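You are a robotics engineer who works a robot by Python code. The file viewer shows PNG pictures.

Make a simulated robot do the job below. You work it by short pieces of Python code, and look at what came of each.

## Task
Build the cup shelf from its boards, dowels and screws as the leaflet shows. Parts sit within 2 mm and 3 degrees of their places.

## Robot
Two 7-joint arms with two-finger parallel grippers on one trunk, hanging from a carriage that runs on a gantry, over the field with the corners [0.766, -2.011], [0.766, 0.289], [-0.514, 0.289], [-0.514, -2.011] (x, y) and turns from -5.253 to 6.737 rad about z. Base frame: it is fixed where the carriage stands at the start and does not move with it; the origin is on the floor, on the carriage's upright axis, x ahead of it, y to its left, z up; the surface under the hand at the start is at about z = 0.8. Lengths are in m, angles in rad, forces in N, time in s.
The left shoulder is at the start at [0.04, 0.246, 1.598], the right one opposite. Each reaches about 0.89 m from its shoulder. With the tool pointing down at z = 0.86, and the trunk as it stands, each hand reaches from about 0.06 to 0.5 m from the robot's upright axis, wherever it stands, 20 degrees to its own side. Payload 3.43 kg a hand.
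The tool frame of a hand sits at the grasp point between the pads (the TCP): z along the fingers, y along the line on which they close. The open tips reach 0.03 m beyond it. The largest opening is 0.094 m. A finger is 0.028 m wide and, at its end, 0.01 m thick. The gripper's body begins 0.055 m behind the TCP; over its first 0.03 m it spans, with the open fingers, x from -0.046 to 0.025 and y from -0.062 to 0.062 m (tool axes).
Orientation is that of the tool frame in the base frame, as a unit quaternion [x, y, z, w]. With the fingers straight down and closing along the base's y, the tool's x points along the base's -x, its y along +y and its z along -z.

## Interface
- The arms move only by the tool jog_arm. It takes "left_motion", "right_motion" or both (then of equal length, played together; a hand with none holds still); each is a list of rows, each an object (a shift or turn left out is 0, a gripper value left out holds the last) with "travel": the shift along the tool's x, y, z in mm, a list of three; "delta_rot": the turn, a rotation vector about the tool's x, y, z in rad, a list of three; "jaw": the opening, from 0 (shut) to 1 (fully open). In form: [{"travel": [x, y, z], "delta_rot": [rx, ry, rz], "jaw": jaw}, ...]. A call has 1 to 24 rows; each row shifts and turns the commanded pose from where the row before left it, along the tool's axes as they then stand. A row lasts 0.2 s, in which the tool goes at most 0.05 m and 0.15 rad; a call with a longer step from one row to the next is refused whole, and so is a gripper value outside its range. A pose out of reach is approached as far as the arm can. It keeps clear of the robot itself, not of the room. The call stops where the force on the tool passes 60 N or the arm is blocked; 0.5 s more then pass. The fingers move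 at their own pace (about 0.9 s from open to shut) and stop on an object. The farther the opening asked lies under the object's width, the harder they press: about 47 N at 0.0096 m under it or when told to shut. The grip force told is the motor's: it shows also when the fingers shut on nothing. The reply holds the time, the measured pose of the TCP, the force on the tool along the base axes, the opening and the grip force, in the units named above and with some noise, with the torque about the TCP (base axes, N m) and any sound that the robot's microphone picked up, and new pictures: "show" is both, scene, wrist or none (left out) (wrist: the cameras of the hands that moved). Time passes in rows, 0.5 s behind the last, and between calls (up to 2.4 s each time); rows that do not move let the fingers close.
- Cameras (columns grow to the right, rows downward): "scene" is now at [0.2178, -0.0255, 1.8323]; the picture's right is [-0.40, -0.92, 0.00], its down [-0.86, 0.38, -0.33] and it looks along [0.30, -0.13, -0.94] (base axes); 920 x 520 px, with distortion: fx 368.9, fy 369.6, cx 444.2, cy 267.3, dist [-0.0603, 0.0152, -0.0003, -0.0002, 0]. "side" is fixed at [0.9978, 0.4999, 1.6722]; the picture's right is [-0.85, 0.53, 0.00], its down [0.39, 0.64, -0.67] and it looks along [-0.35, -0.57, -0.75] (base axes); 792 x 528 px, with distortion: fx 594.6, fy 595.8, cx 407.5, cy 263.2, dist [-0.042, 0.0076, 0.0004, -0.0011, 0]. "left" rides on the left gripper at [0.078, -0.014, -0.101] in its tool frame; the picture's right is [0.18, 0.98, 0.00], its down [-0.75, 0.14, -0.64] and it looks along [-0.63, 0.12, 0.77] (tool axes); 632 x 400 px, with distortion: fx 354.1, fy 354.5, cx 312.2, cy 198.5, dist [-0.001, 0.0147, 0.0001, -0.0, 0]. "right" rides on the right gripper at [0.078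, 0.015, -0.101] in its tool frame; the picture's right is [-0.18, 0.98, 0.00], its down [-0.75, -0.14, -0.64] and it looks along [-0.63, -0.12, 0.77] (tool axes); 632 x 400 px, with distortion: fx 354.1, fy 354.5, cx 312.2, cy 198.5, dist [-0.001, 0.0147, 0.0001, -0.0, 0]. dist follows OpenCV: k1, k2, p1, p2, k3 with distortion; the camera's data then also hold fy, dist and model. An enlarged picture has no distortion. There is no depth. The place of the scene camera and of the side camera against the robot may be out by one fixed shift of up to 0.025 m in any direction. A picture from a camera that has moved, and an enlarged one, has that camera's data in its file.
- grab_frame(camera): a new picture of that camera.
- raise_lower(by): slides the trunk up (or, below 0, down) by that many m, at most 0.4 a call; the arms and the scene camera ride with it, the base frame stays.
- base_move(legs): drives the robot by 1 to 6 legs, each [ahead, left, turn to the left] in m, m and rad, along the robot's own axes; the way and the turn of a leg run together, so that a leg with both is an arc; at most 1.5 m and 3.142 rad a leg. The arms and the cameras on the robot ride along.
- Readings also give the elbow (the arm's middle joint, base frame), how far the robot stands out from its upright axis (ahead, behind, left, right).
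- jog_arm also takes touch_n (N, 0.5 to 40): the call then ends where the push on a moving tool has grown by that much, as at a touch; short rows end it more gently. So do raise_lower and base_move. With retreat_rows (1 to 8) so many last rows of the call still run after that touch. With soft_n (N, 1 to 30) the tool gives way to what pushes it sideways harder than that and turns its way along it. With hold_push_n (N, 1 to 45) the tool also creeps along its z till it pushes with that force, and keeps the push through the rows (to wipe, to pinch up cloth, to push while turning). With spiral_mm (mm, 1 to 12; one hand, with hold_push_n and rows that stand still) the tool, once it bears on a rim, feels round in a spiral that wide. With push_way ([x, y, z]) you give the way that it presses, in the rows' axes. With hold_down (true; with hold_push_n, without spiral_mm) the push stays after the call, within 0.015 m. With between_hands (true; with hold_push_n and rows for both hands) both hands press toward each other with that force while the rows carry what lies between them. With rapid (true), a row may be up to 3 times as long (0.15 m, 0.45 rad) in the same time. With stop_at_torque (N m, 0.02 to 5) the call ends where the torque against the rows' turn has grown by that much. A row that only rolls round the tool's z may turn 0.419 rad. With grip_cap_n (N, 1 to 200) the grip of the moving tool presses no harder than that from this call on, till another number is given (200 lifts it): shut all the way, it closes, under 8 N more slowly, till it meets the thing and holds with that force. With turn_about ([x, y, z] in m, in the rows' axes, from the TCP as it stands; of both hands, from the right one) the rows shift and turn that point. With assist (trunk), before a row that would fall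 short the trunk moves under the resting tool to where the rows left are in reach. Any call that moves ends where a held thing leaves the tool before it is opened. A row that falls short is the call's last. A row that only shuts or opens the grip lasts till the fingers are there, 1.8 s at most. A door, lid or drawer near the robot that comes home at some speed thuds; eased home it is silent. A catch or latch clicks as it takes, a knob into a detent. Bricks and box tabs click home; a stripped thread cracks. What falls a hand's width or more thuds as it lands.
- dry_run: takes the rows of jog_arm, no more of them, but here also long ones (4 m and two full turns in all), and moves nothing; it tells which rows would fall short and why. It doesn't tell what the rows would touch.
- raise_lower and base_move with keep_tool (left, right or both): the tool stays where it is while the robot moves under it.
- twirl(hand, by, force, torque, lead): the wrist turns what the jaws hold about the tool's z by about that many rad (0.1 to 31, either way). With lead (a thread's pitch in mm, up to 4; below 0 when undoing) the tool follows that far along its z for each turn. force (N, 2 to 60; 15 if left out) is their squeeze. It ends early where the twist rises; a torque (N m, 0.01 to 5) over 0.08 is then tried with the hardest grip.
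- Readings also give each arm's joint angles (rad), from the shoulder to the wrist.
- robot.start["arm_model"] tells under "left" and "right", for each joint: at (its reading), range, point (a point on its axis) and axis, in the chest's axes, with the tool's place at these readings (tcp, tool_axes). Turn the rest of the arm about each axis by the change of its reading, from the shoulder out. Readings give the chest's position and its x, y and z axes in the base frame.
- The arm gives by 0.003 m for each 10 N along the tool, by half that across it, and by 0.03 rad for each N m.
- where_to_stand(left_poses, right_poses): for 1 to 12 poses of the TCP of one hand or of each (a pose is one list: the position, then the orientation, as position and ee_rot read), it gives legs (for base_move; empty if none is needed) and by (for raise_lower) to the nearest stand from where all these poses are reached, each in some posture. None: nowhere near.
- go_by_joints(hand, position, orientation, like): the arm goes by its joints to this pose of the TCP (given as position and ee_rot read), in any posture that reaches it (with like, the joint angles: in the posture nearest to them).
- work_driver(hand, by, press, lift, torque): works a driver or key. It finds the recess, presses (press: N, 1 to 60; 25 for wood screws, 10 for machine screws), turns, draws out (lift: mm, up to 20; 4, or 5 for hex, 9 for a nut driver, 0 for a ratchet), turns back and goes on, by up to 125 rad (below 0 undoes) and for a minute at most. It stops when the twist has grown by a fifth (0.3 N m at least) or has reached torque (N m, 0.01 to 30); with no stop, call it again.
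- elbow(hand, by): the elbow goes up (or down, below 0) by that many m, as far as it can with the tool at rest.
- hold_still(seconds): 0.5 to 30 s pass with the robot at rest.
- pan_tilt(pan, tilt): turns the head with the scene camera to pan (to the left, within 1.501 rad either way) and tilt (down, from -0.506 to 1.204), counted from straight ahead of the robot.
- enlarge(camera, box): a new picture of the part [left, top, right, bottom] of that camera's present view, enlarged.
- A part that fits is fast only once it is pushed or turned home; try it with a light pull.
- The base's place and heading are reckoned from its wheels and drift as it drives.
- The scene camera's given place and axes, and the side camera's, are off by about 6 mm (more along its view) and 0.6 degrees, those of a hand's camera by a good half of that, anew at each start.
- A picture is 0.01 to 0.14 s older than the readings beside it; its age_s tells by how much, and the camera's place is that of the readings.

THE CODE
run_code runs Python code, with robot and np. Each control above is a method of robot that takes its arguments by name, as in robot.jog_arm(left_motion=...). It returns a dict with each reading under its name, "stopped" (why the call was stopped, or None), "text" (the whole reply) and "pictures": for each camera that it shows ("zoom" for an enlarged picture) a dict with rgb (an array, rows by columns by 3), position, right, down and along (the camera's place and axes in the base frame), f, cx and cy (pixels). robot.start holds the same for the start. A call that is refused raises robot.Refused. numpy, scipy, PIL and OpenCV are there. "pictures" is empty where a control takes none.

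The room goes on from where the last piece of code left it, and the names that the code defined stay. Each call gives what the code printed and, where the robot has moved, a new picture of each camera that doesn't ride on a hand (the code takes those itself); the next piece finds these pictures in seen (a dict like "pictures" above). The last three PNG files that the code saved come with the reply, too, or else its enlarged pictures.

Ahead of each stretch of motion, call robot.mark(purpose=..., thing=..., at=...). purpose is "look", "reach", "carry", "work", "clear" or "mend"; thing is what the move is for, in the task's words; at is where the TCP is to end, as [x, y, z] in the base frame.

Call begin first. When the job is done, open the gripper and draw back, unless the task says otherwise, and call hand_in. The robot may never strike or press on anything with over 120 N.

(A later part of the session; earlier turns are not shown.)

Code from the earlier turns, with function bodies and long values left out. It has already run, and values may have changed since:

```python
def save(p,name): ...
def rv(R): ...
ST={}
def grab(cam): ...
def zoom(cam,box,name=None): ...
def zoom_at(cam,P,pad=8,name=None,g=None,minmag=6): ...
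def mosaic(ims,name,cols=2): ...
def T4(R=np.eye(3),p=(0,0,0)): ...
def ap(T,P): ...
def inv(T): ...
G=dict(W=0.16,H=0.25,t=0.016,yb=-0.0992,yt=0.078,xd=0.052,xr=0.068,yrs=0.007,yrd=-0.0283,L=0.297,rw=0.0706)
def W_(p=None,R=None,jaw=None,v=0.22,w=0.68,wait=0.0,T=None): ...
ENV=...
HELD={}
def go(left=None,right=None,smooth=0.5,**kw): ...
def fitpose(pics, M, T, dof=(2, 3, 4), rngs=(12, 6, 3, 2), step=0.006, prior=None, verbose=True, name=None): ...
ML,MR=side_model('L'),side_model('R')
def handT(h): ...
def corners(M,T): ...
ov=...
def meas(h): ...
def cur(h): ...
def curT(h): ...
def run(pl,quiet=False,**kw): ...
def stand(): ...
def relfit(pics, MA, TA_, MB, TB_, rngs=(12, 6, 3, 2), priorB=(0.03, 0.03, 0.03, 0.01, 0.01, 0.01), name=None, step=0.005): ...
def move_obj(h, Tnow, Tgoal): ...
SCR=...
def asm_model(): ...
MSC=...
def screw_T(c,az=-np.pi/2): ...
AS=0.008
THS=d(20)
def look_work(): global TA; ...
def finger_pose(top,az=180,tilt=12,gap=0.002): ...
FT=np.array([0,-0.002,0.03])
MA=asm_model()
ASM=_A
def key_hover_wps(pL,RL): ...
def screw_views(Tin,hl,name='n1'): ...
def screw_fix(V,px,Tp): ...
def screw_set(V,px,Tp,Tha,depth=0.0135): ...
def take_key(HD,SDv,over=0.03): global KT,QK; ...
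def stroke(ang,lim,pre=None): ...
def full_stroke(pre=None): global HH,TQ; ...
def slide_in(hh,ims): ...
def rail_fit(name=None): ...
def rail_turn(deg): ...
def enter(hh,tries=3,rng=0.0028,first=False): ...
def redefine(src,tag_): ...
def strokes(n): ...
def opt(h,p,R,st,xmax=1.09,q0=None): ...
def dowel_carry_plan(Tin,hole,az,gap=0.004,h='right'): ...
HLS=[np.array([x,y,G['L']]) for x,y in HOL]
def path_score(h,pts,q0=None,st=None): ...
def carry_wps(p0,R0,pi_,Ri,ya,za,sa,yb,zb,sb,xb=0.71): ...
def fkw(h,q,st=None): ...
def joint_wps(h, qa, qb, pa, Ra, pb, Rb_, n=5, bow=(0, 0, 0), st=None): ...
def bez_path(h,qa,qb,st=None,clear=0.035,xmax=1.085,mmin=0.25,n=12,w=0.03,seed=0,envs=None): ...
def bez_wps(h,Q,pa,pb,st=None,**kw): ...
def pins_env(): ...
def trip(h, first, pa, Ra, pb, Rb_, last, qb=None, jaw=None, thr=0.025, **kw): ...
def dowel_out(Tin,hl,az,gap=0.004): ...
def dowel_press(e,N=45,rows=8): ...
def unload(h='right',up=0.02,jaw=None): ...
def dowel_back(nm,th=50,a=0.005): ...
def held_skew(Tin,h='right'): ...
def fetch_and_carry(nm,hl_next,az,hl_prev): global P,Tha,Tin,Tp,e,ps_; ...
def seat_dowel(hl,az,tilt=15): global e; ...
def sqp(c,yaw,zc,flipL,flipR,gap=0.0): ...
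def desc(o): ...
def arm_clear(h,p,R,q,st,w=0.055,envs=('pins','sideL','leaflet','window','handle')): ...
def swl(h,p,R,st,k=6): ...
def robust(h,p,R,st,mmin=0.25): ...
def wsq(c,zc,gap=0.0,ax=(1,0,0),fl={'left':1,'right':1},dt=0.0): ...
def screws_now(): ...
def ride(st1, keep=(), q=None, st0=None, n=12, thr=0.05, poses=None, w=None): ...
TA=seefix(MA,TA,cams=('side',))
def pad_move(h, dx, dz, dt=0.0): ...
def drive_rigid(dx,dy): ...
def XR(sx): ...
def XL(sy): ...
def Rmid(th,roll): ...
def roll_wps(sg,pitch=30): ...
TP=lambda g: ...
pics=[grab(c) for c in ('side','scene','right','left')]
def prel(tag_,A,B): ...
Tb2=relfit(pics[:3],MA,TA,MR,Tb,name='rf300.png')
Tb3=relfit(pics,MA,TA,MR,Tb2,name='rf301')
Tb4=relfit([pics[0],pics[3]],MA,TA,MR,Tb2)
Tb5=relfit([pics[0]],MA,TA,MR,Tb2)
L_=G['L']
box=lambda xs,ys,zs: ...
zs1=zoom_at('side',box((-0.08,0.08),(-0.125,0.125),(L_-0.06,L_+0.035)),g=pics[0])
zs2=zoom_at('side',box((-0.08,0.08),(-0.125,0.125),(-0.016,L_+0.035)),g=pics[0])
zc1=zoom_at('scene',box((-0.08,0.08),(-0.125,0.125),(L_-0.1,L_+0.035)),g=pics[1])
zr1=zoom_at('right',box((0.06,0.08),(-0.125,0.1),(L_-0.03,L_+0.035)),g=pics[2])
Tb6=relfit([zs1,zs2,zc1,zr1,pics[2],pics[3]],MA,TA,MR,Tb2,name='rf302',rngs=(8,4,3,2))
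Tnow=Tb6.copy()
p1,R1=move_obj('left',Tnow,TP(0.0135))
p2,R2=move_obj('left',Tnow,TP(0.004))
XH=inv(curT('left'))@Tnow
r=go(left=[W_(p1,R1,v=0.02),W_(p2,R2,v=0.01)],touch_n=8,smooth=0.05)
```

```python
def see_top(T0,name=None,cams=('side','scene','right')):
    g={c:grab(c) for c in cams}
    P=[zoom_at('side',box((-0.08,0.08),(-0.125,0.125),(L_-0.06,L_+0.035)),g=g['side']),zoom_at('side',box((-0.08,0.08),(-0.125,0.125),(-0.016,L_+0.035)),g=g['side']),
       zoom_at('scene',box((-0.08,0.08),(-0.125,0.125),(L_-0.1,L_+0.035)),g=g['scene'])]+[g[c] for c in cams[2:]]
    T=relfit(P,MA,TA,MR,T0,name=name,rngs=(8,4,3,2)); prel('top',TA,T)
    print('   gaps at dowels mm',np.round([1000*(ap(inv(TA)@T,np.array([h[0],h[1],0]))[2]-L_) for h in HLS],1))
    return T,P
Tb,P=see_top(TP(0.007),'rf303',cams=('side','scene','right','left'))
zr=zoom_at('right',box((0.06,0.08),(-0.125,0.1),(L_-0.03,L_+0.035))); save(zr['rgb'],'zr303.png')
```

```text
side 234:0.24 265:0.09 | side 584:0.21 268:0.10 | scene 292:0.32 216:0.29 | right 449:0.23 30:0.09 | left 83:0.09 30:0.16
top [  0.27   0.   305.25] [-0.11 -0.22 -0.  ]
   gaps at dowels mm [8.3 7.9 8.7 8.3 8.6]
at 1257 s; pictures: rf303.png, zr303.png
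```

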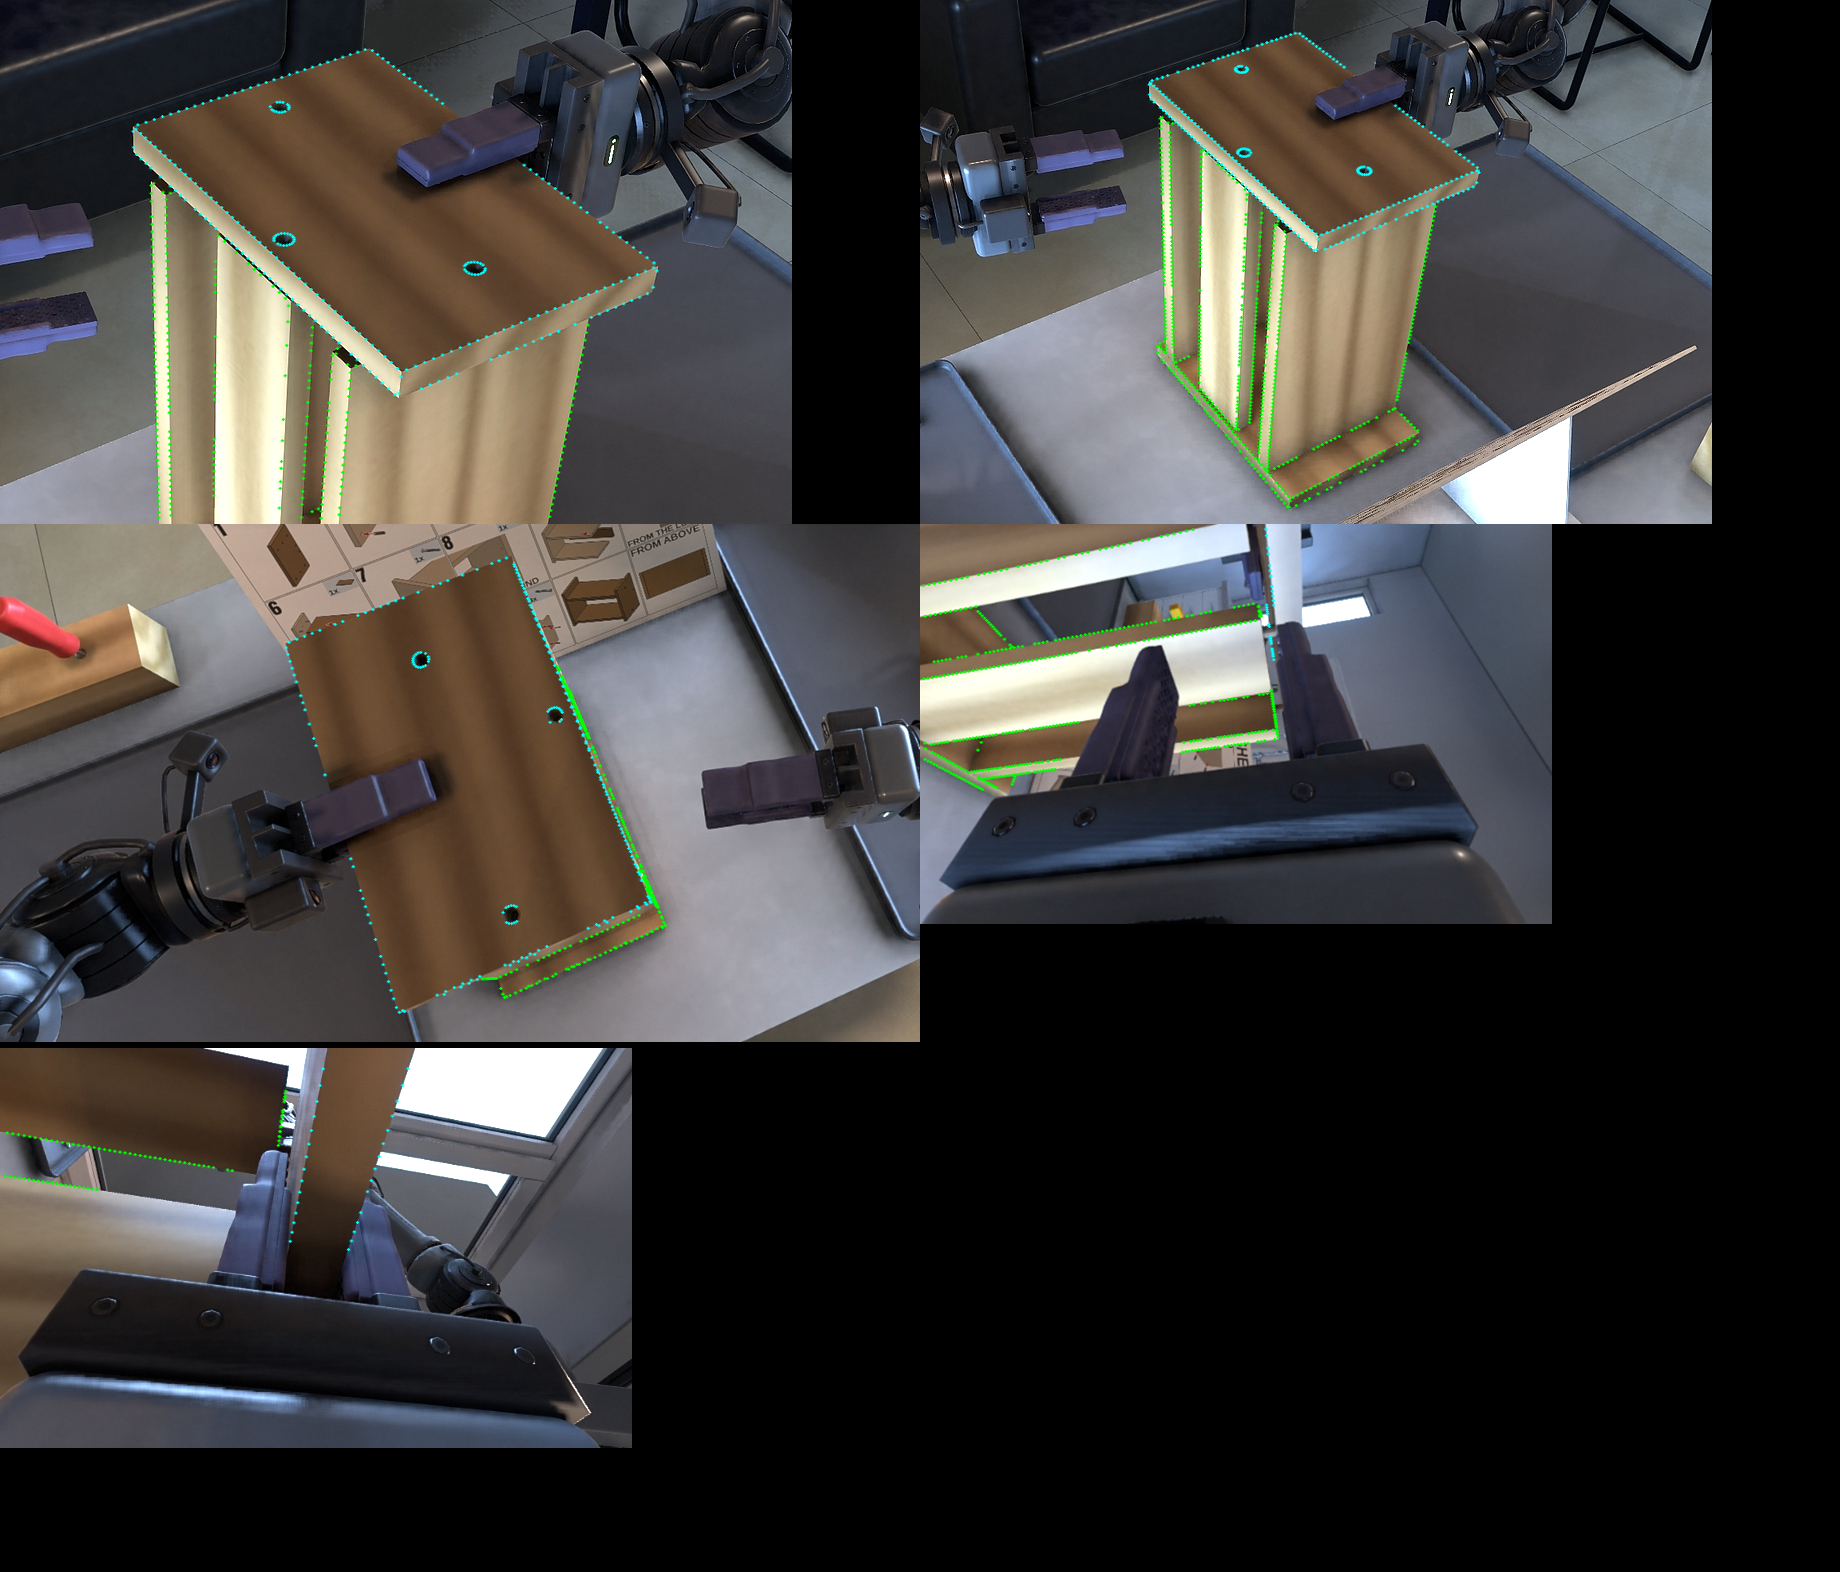

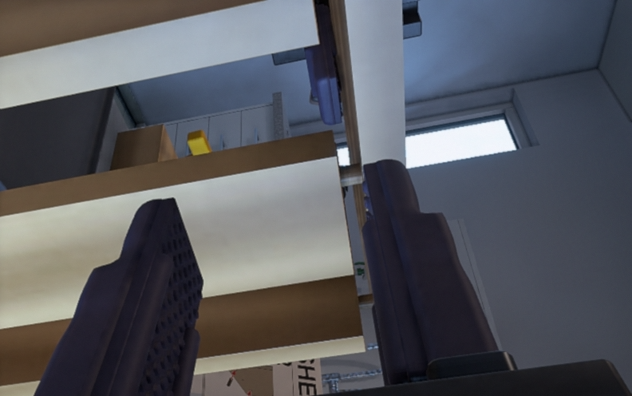

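```python
print(list(ENV), FT, HELD.keys())
print(np.round(meas('right')[1],2), ST['right_joint angles'])
```

```text
['table', 'leaflet', 'window', 'sill', 'printer', 'stand', 'trayR', 'rimR', 'rimRl', 'trayL', 'rimL1', 'rimL2', 'rimL3', 'handle', 'red', 'rimL4', 'key', 'sideL', 'shA', 'shB', 'rail', 's1', 's5', 's6'] [ 0.    -0.002  0.03 ] dict_keys(['left'])
[[-0.26 -0.   -0.96]
 [-0.96  0.01  0.26]
 [ 0.    1.   -0.  ]] [0.007, 1.065, -0.951, 1.943, -0.077, 0.632, 2.072]
at 1257 s; pictures: none, as the robot has not moved
```

```python
ENV['sideR']=(TA@T4(np.eye(3),[0,0,L_+0.008]),np.array([-0.08,-0.125,0]),np.array([0.08,0.125,0.016]))
print(MR['boxes'])
top=ap(TA,np.array([0.06,-0.026,L_+0.008+0.016]))
for az in (160,180,200,220,240):
  for tilt in (12,25):
    p,R=finger_pose(top,az,tilt,0.002)
    o=opt('right',p,R,stand()); print(az,tilt,np.round(o[0],2),np.round(o[1],2), np.round(R[:,0],2))
```

```text
[([-0.08, -0.125, 0], [0.08, 0.125, 0.016])]
160 12 0.39 [ 1.73  0.37 -1.92  2.12 -1.06 -0.12  2.06] [ 0.92 -0.33 -0.21]
160 25 0.3 [ 1.33  0.62 -1.55  2.21 -1.15 -0.37  1.81] [ 0.85 -0.31 -0.42]
180 12 0.43 [ 1.8   0.36 -2.    2.09 -0.96 -0.01  1.68] [ 0.98 -0.   -0.21]
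180 25 0.38 [ 1.4   0.63 -1.63  2.13 -1.07 -0.14  1.42] [ 0.91 -0.   -0.42]
200 12 0.48 [ 1.77  0.36 -1.97  2.03 -0.99  0.08  1.3 ] [ 0.92  0.33 -0.21]
200 25 0.48 [ 1.59  0.57 -1.83  2.03 -0.95  0.11  1.1 ] [ 0.85  0.31 -0.42]
220 12 0.48 [ 1.8   0.32 -2.01  1.97 -0.98  0.19  0.94] [ 0.75  0.63 -0.21]
220 25 0.54 [ 1.7   0.46 -1.95  1.92 -0.92  0.32  0.79] [ 0.69  0.58 -0.42]
240 12 0.48 [ 1.87  0.23 -2.09  1.92 -0.93  0.3   0.62] [ 0.49  0.85 -0.21]
240 25 0.49 [ 1.74  0.33 -2.01  1.8  -0.98  0.48  0.45] [ 0.45  0.78 -0.42]
at 1257 s; pictures: none, as the robot has not moved
```

```python
pP,RP=finger_pose(top,185,12,0.003)
pa,Ra=cur('right')
pl,ok=trip('right',[],pa,Ra,pP+[0.01,0,0.025],RP,[W_(pP,RP,v=0.06)],jaw=0.0)
print(ok,len(pl['right']))
```

```text
path cost 0.69 [ 0.91  0.49  0.11  0.17 -0.87  0.19 -0.11]
right 21 rows, margin 0.03 (j5@15), short 0.000, q [ 1.39  0.43 -1.53  2.03 -1.4  -0.15  1.47] elbow [ 0.91 -0.17  1.42]
  near: ['right fing-sideR 1mm@20', 'L/R held-fing 6mm@20', 'right fing-rail 25mm@20']
dry: every row is in reach
True 21
at 1257 s; pictures: scene, side
```

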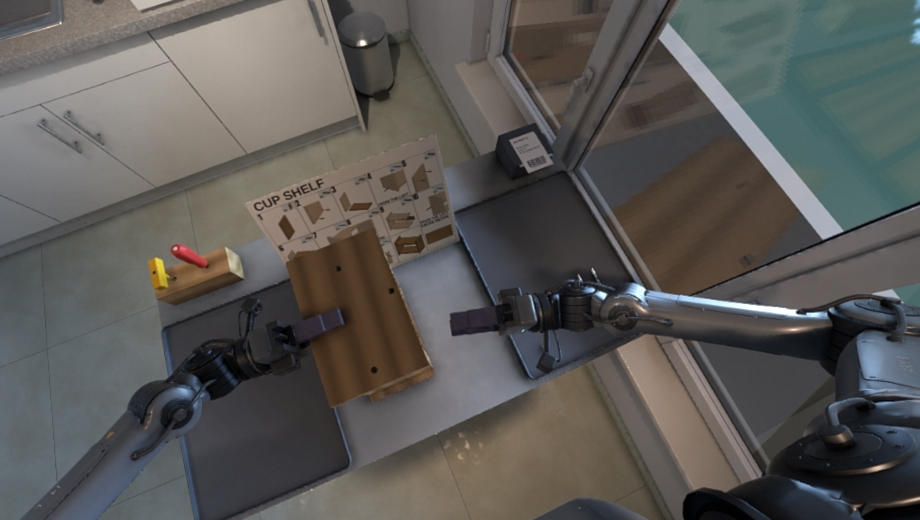

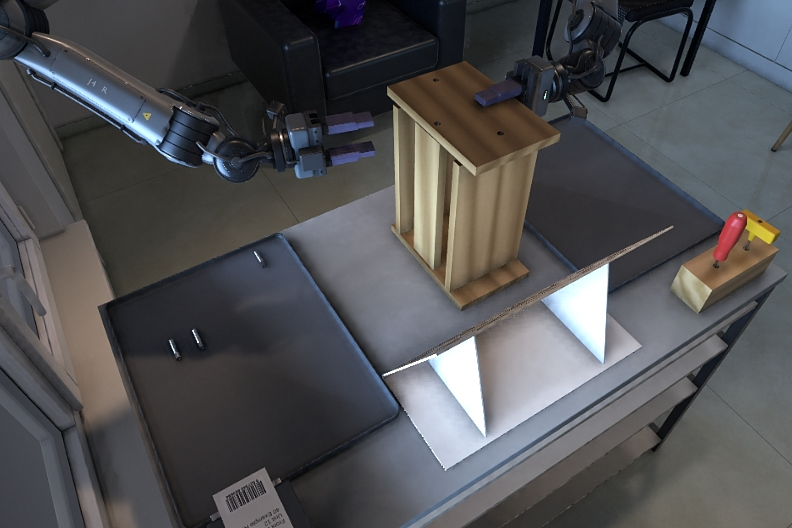

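```python
res={}
for az,tilt in ((205,20),(220,20)):
    pP,RP=finger_pose(top,az,tilt,0.003)
    pl,ok=trip('right',[],pa,Ra,pP+[0.01,0,0.025],RP,[W_(pP,RP,v=0.06)],jaw=0.0); res[az]=(pl,pP,RP); print(az,ok,len(pl['right']))
```

```text
path cost 0.55 [ 0.14  0.44  0.38  0.14 -0.72 -0.02 -0.1 ]
right 22 rows, margin 0.03 (j5@16), short 0.000, q [ 1.27  0.5  -1.4   1.96 -1.4  -0.04  0.97] elbow [ 0.93 -0.19  1.4 ]
  near: ['right fing-sideR -1mm@21', 'L/R held-fing 3mm@21', 'right fing-rail 23mm@21']
dry: every row is in reach
205 True 22
   path cost 0.60 [ 0.12  0.41  0.31 -0.16 -0.86  0.49 -0.1 ]
right 23 rows, margin 0.04 (j5@19), short 0.000, q [ 1.34  0.46 -1.48  1.88 -1.4   0.07  0.71] elbow [ 0.92 -0.18  1.41]
  near: ['right fing-sideR -1mm@22', 'L/R held-fing 3mm@22', 'right fing-rail 23mm@22']
dry: every row is in reach
220 True 23
at 1257 s; pictures: scene, side
```

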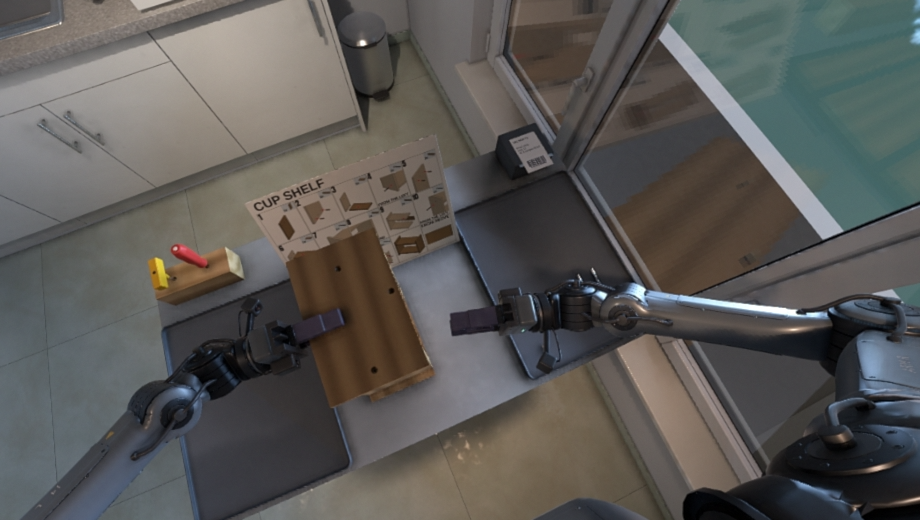

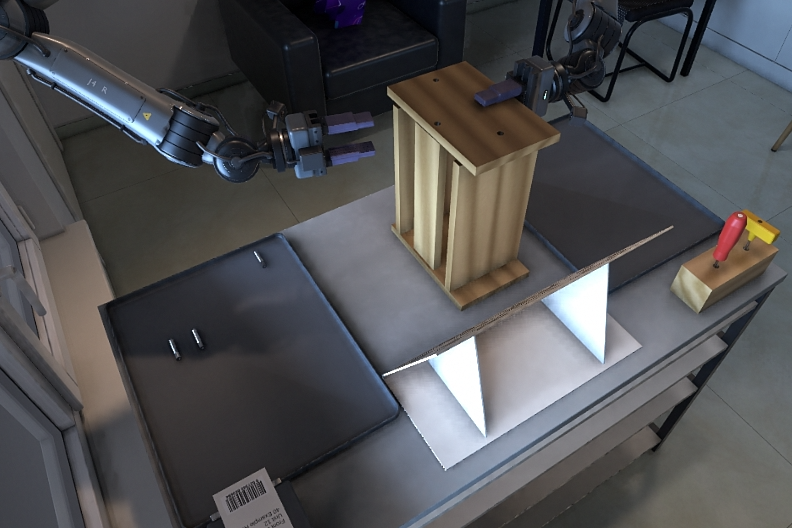

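```python
pP,RP=finger_pose(top,205,15,0.005)
pl,ok=trip('right',[],pa,Ra,pP+[0.01,0,0.025],RP,[W_(pP,RP,v=0.06)],jaw=0.0)
assert ok
robot.mark(purpose='reach',thing='right side',at=[float(v) for v in pP])
r=run(pl); print(r['stopped'])
```

```text
path cost 0.57 [ 0.16  0.47  0.36  0.07 -0.84  0.06 -0.12]
right 22 rows, margin 0.03 (j5@16), short 0.000, q [ 1.36  0.45 -1.49  1.97 -1.4  -0.05  1.05] elbow [ 0.91 -0.18  1.42]
  near: ['right fing-sideR 2mm@21', 'L/R held-fing 6mm@21']
dry: every row is in reach
right p [ 0.5704 -0.1589  1.171 ] F [0.0, -0.3, -0.3] T [0.01, 0.03, -0.01] w 0.0000 gf 34 q [ 1.54  0.44 -1.7   2.   -1.21  0.03  1.11] | off mm [-0.6 -0.4 -1.2] mrad [7. 1. 2.]
   ['time: 1262.3'] chest z 1.4813
None
at 1262 s; pictures: scene, side
```

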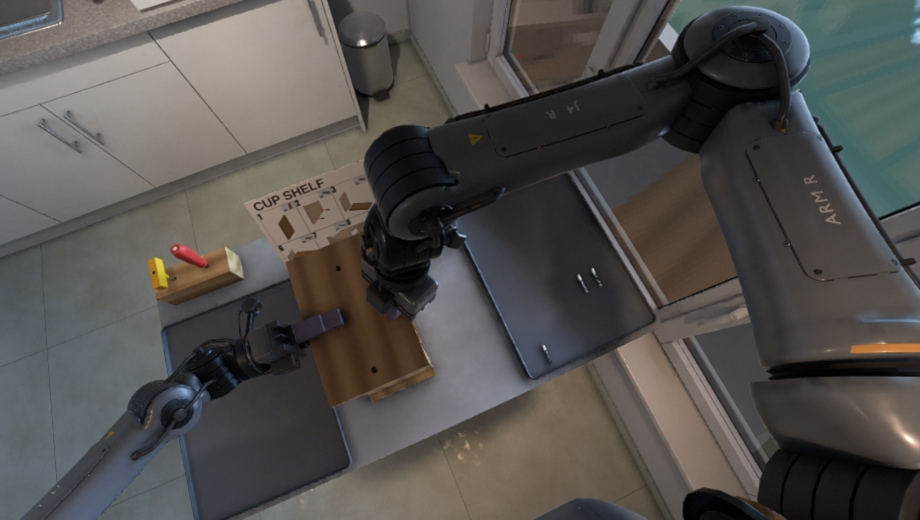

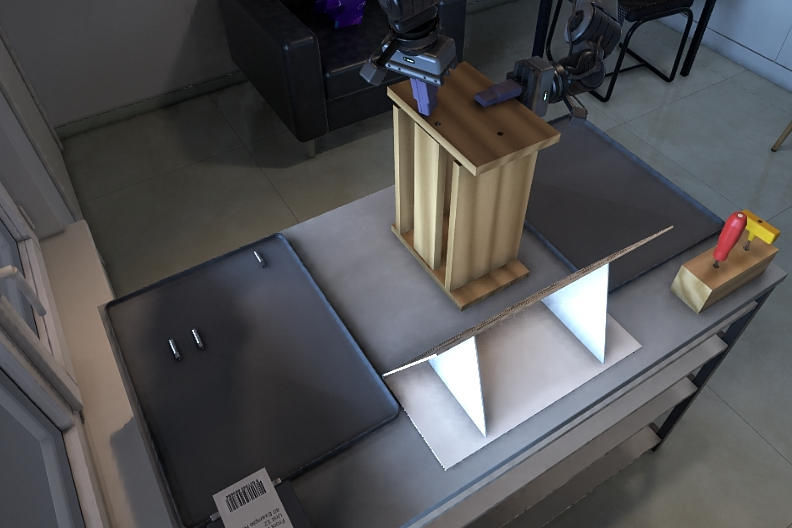

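```python
def down2(dl,dr,T=1.0):
    kw={}
    if dl is not None: kw['left']=[W_(cur('left')[0]-[0,0,dl],T=T)]
    if dr is not None: kw['right']=[W_(cur('right')[0]-[0,0,dr],T=T)]
    r=go(**kw,smooth=0.05); print('  stopped',r['stopped']); return r
robot.mark(purpose='work',thing='right side',at=[float(v) for v in cur('right')[0]-[0,0,0.012]])
r=down2(0.010,0.017)
```

```text
left p [ 0.453  -0.1364  1.1255] F [-1.3, -7.0, 23.4] T [-0.27, 0.56, 0.28] w 0.0204 gf 47 q [ 0.64  0.97 -1.36  1.73 -0.17  0.82 -0.89] | off mm [ 1.1 -0.5 10.5] mrad [ 1.  3. -3.]
right p [ 0.5708 -0.1583  1.1669] F [4.9, -7.3, 32.0] T [-0.2, -0.31, -0.05] w 0.0000 gf 34 q [ 1.53  0.44 -1.71  1.99 -1.21  0.02  1.1 ] | off mm [ 0.1  0.5 12.2] mrad [ 1. -1.  2.]
   ['time: 1263.7'] chest z 1.4822
  stopped None
at 1264 s; pictures: scene, side
```

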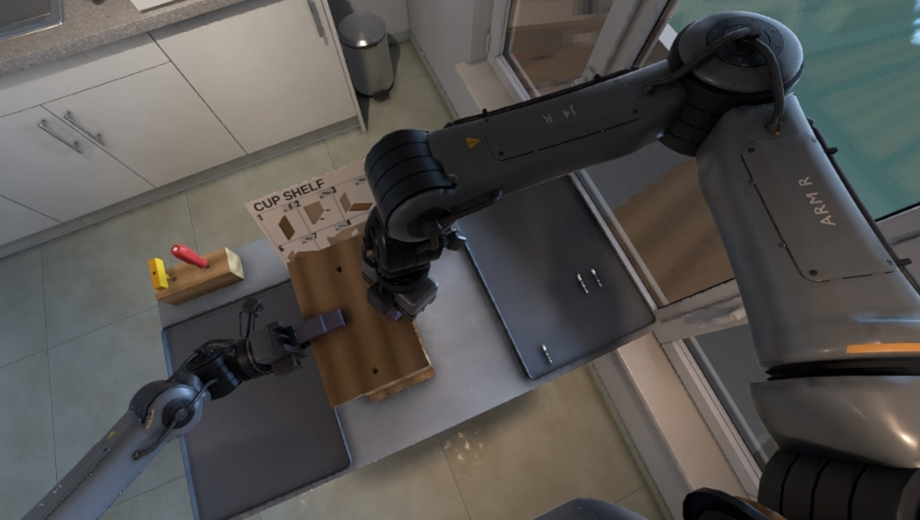

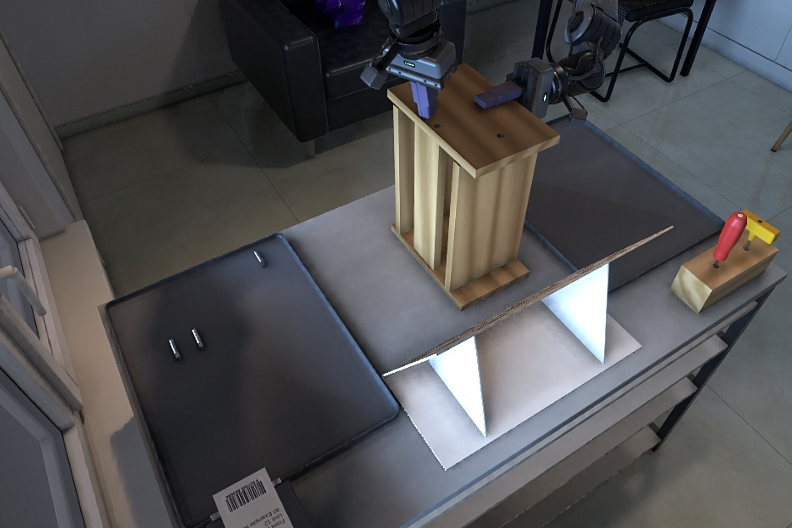

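```python
def shift2(vl,vr,T=1.0):
    kw={}
    if vl is not None: kw['left']=[W_(cur('left')[0]+np.array(vl)/1000,T=T)]
    if vr is not None: kw['right']=[W_(cur('right')[0]+np.array(vr)/1000,T=T)]
    r=go(**kw,smooth=0.05); print('  stopped',r['stopped']); return r
r=shift2([0,-2.5,-9],[1,-2.5,-7])
```

```text
left p [ 0.4527 -0.1363  1.1233] F [-6.6, -6.9, 40.5] T [-0.5, 0.82, 0.15] w 0.0204 gf 47 q [ 0.63  0.97 -1.37  1.73 -0.17  0.82 -0.89] | off mm [ 0.8  2.1 17.3] mrad [ 4.  2. -4.]
right p [ 0.5709 -0.1585  1.1638] F [3.5, -8.4, 43.1] T [-0.18, -0.34, -0.13] w 0.0000 gf 34 q [ 1.52  0.44 -1.71  2.   -1.21  0.01  1.1 ] | off mm [-0.8  2.8 16.1] mrad [ 4. -0.  3.]
   ['time: 1265.1'] chest z 1.4827
  stopped None
at 1265 s; pictures: scene, side
```

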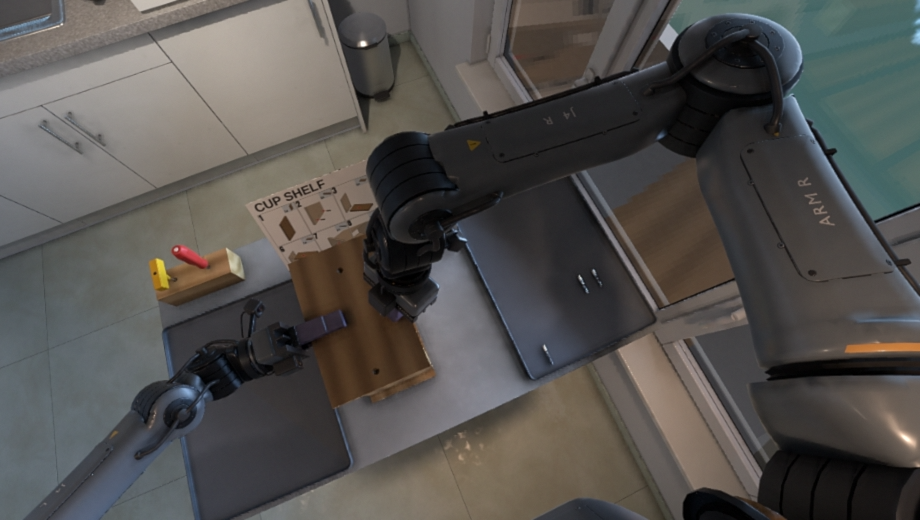

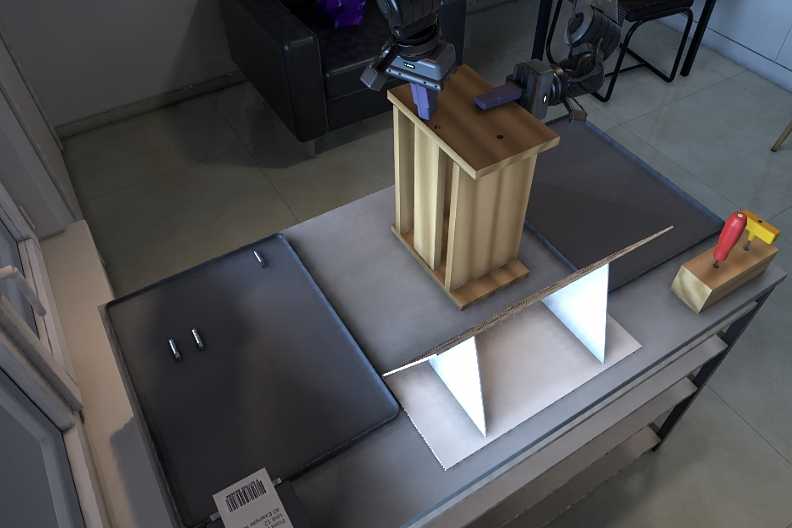

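```python
r=shift2([-0.5,-1.5,-5],[0.5,-1.5,-4.5])
Tb,P=see_top(TP(0.002),None,cams=('side','scene','left'))
```

```text
left p [ 0.4527 -0.1364  1.1216] F [-6.2, -7.6, 47.4] T [-0.56, 0.94, 0.21] w 0.0204 gf 46 q [ 0.63  0.97 -1.37  1.72 -0.17  0.82 -0.9 ] | off mm [ 1.3  3.5 20.5] mrad [ 4.  1. -5.]
right p [ 0.5705 -0.1582  1.1631] F [4.3, -7.4, 49.0] T [-0.16, -0.42, -0.08] w 0.0000 gf 34 q [ 1.52  0.44 -1.71  2.   -1.21  0.    1.1 ] | off mm [-1.7  4.5 20. ] mrad [7. 1. 3.]
   ['time: 1266.5'] chest z 1.4827
  stopped None
   side 222:0.12 188:0.09 | side 578:0.14 195:0.09 | scene 161:0.27 127:0.15 | left 75:0.11 31:0.19
top [  0.37   0.61 298.2 ] [ 0.    0.09 -0.13]
   gaps at dowels mm [1.3 1.3 1.1 1.1 1.1]
at 1267 s; pictures: scene, side, 3712_zoom.png, 3713_zoom.png, 3714_zoom.png
```

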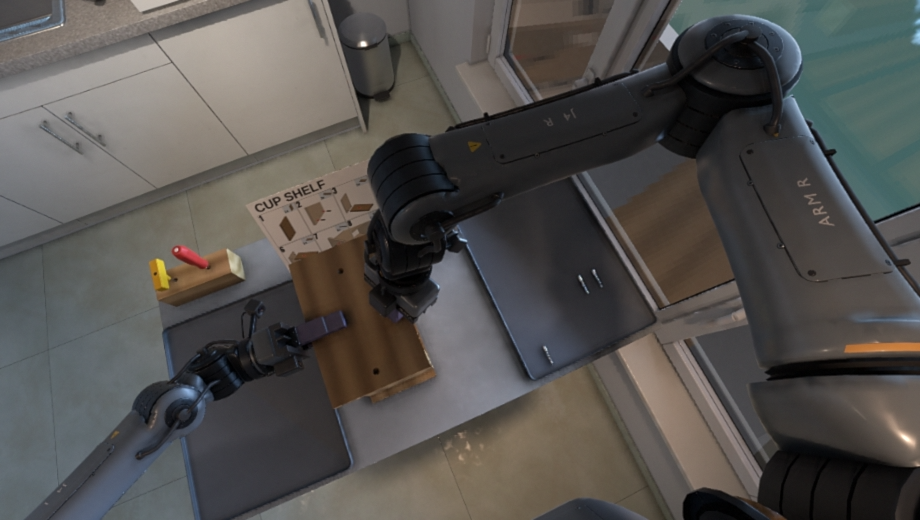

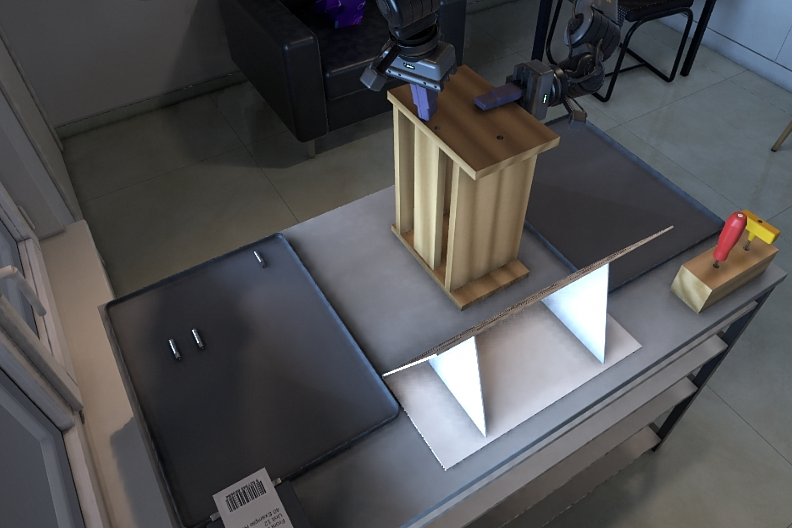

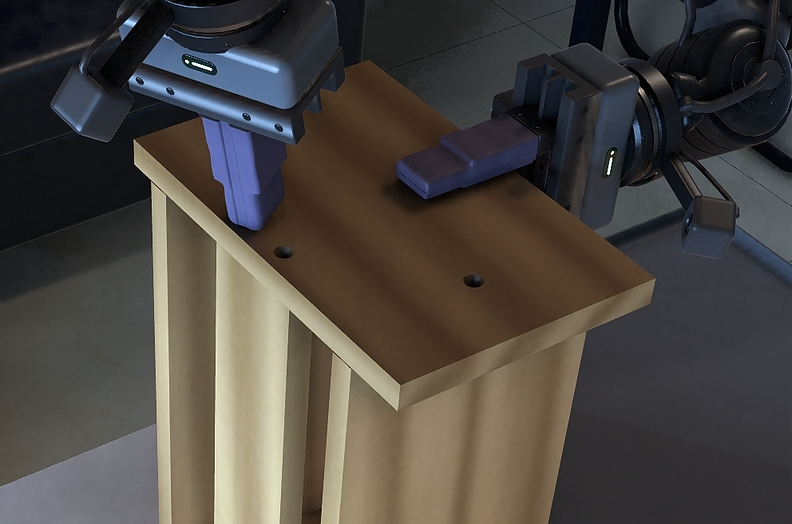

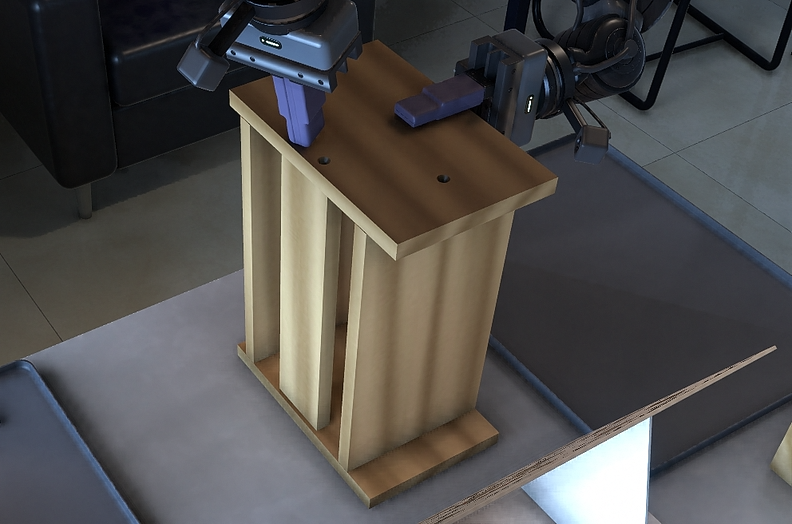

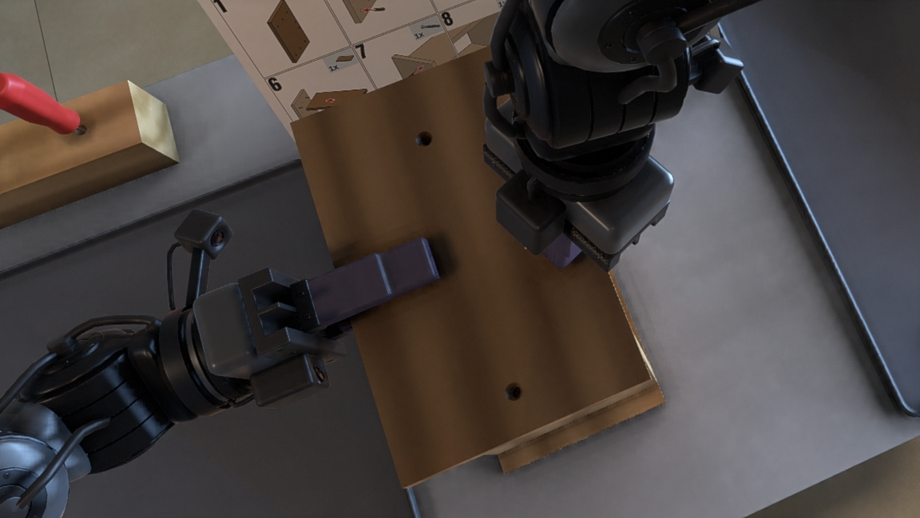

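```python
r=shift2([0,-0.7,-2.6],[0.3,-0.7,-2.3],T=0.8)
Tb,P=see_top(TP(0.001),None,cams=('side','scene','left'))
save(P[3]['rgb'],'l304.png')
```

```text
left p [ 0.4527 -0.1364  1.1211] F [-7.3, -10.1, 55.4] T [-0.57, 1.05, 0.29] w 0.0204 gf 47 q [ 0.63  0.96 -1.37  1.71 -0.16  0.83 -0.9 ] | off mm [ 1.3  4.2 22.6] mrad [ 6.  1. -5.]
right p [ 0.5704 -0.1594  1.1624] F [6.1, -7.6, 53.9] T [-0.15, -0.48, -0.04] w 0.0000 gf 34 q [ 1.52  0.44 -1.72  2.   -1.2  -0.    1.09] | off mm [-2.1  4.1 21.5] mrad [ 9. -2.  2.]
   ['time: 1267.6'] chest z 1.486
  stopped None
   side 228:0.10 192:0.09 | side 570:0.12 184:0.09 | scene 176:0.28 121:0.11 | left 64:0.07 32:0.11
top [  0.43   0.73 298.03] [ 0.02  0.11 -0.14]
   gaps at dowels mm [1.1 1.2 0.9 1.  0.9]
at 1268 s; pictures: scene, side, l304.png
```

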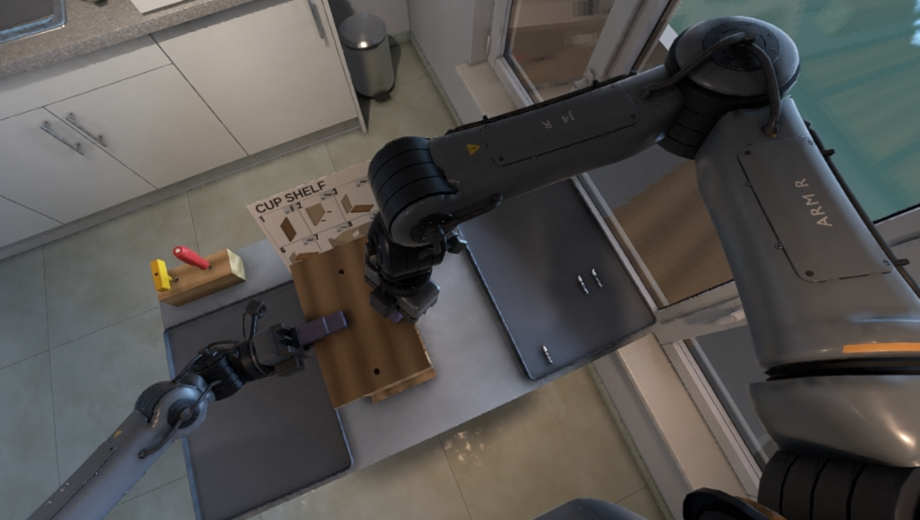

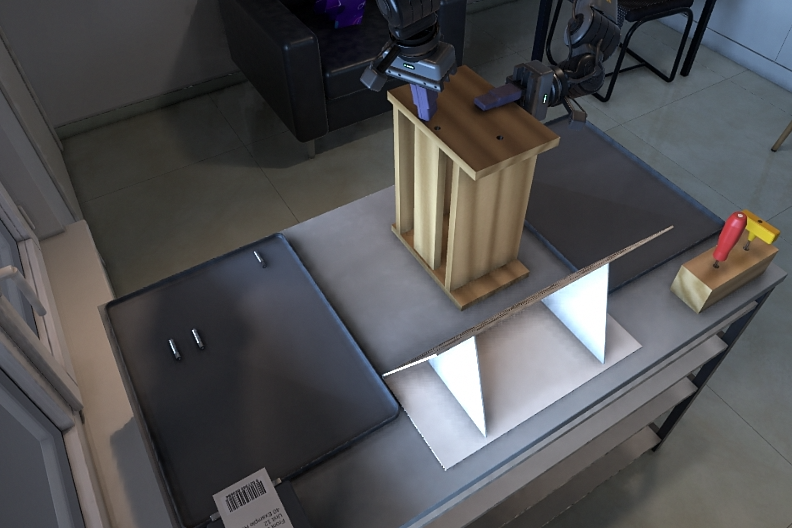

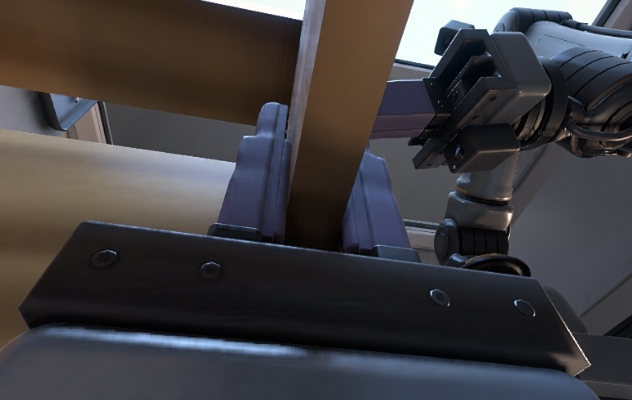

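```python
z1=zoom('left',[240,10,360,86],None); z2=zoom('left',[240,60,360,136],None)
g=grab('side')
z3=zoom_at('side',box((0.07,0.08),(-0.11,0.09),(L_-0.01,L_+0.01)),g=g)
mosaic([np.clip(z1['rgb']*2.0,0,255).astype(np.uint8),np.clip(z2['rgb']*2.0,0,255).astype(np.uint8),z3],'gap305')
```

```text
at 1268 s; pictures: gap305.png
```

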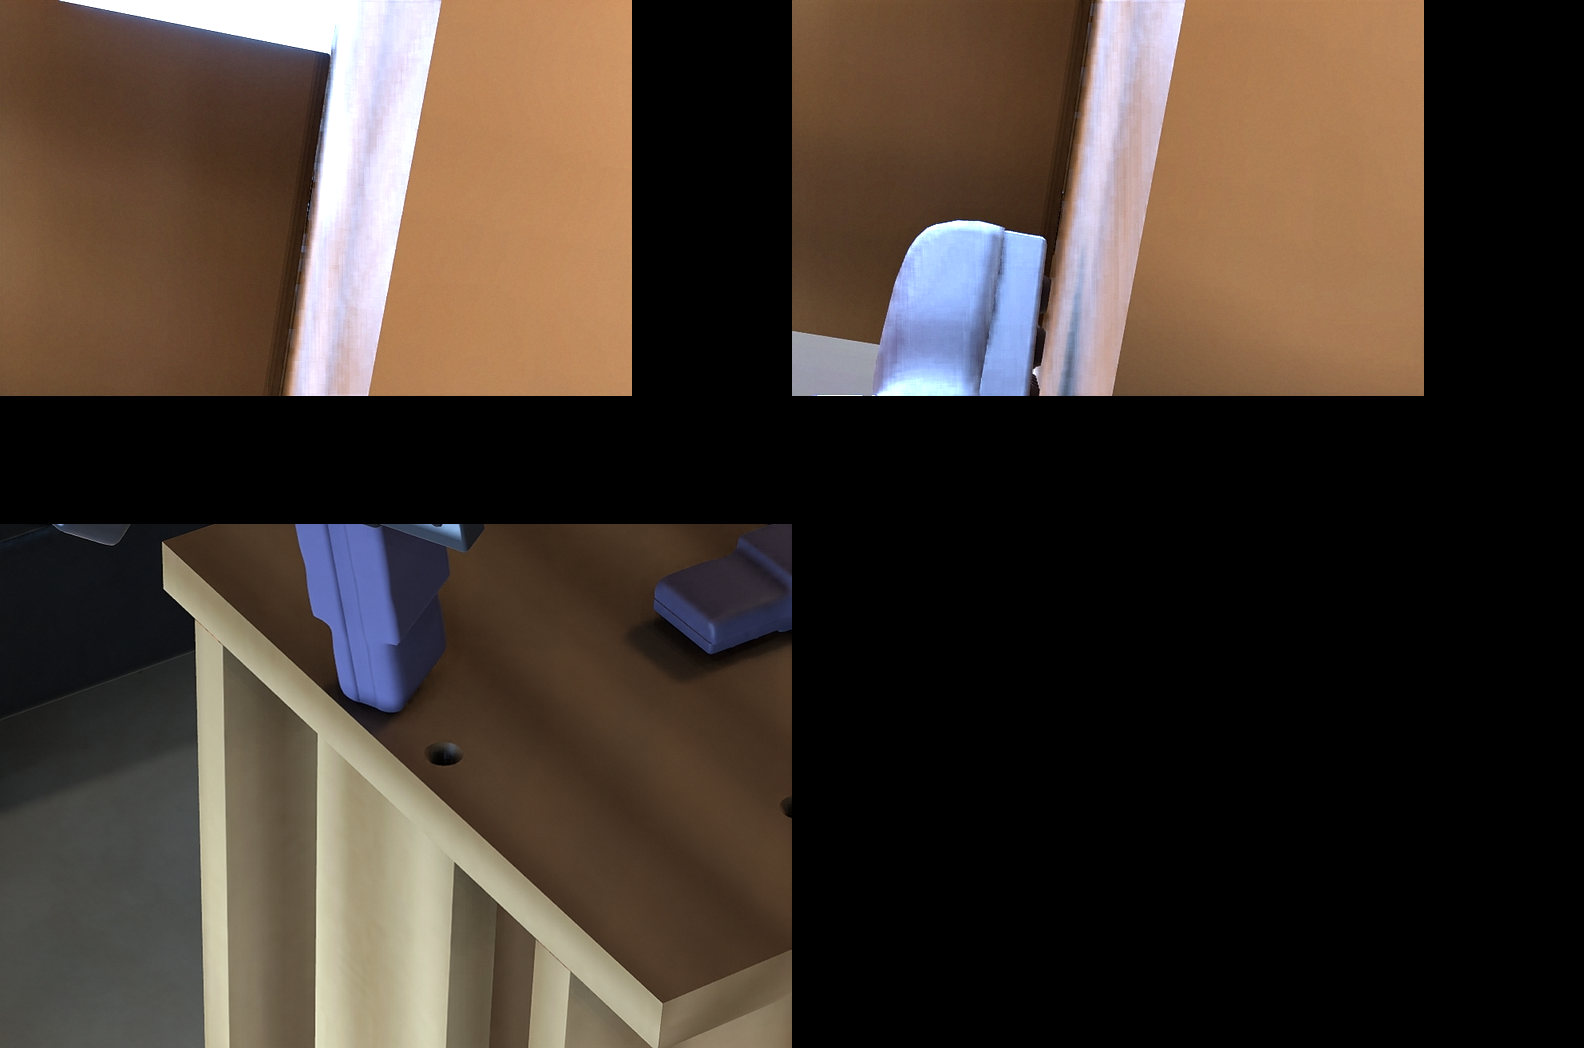

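```python
ASM['sideR']=(MR,T4(np.eye(3),[0,0,L_+0.0005])); MA=asm_model(); look_work(); print(np.round(TA[:3,3],4),np.round(np.degrees(rv(TA[:3,:3])),2))
print(THS,AS)
ims=[]
for k in ('s1','s5','s6'):
    Ts=screw_T(SCR[k]); ps=[zoom_at(c,corners(MSC,Ts),12) for c in ('side','scene')]
    Tn=fitpose(ps,MSC,Ts,dof=(2,3,4),rngs=(20,12,6,3,2),verbose=False); print(k,np.round(1000*(Tn[:3,3]-Ts[:3,3]),1),np.round(np.degrees(np.arctan2(Tn[1,2],Tn[0,2])),1))
    ims+=[ov(p,(MSC,Tn)) for p in ps]
mosaic(ims,'scr306')
```

```text
[ 0.5025 -0.134   0.8161] [-0.06 -0.04 -0.08]
0.3490658503988659 0.008
s1 [0.6 0.4 0. ] -90.4
s5 [0.1 1.  0. ] -90.0
s6 [0.1 1.2 0. ] -90.2
at 1268 s; pictures: scr306.png
```

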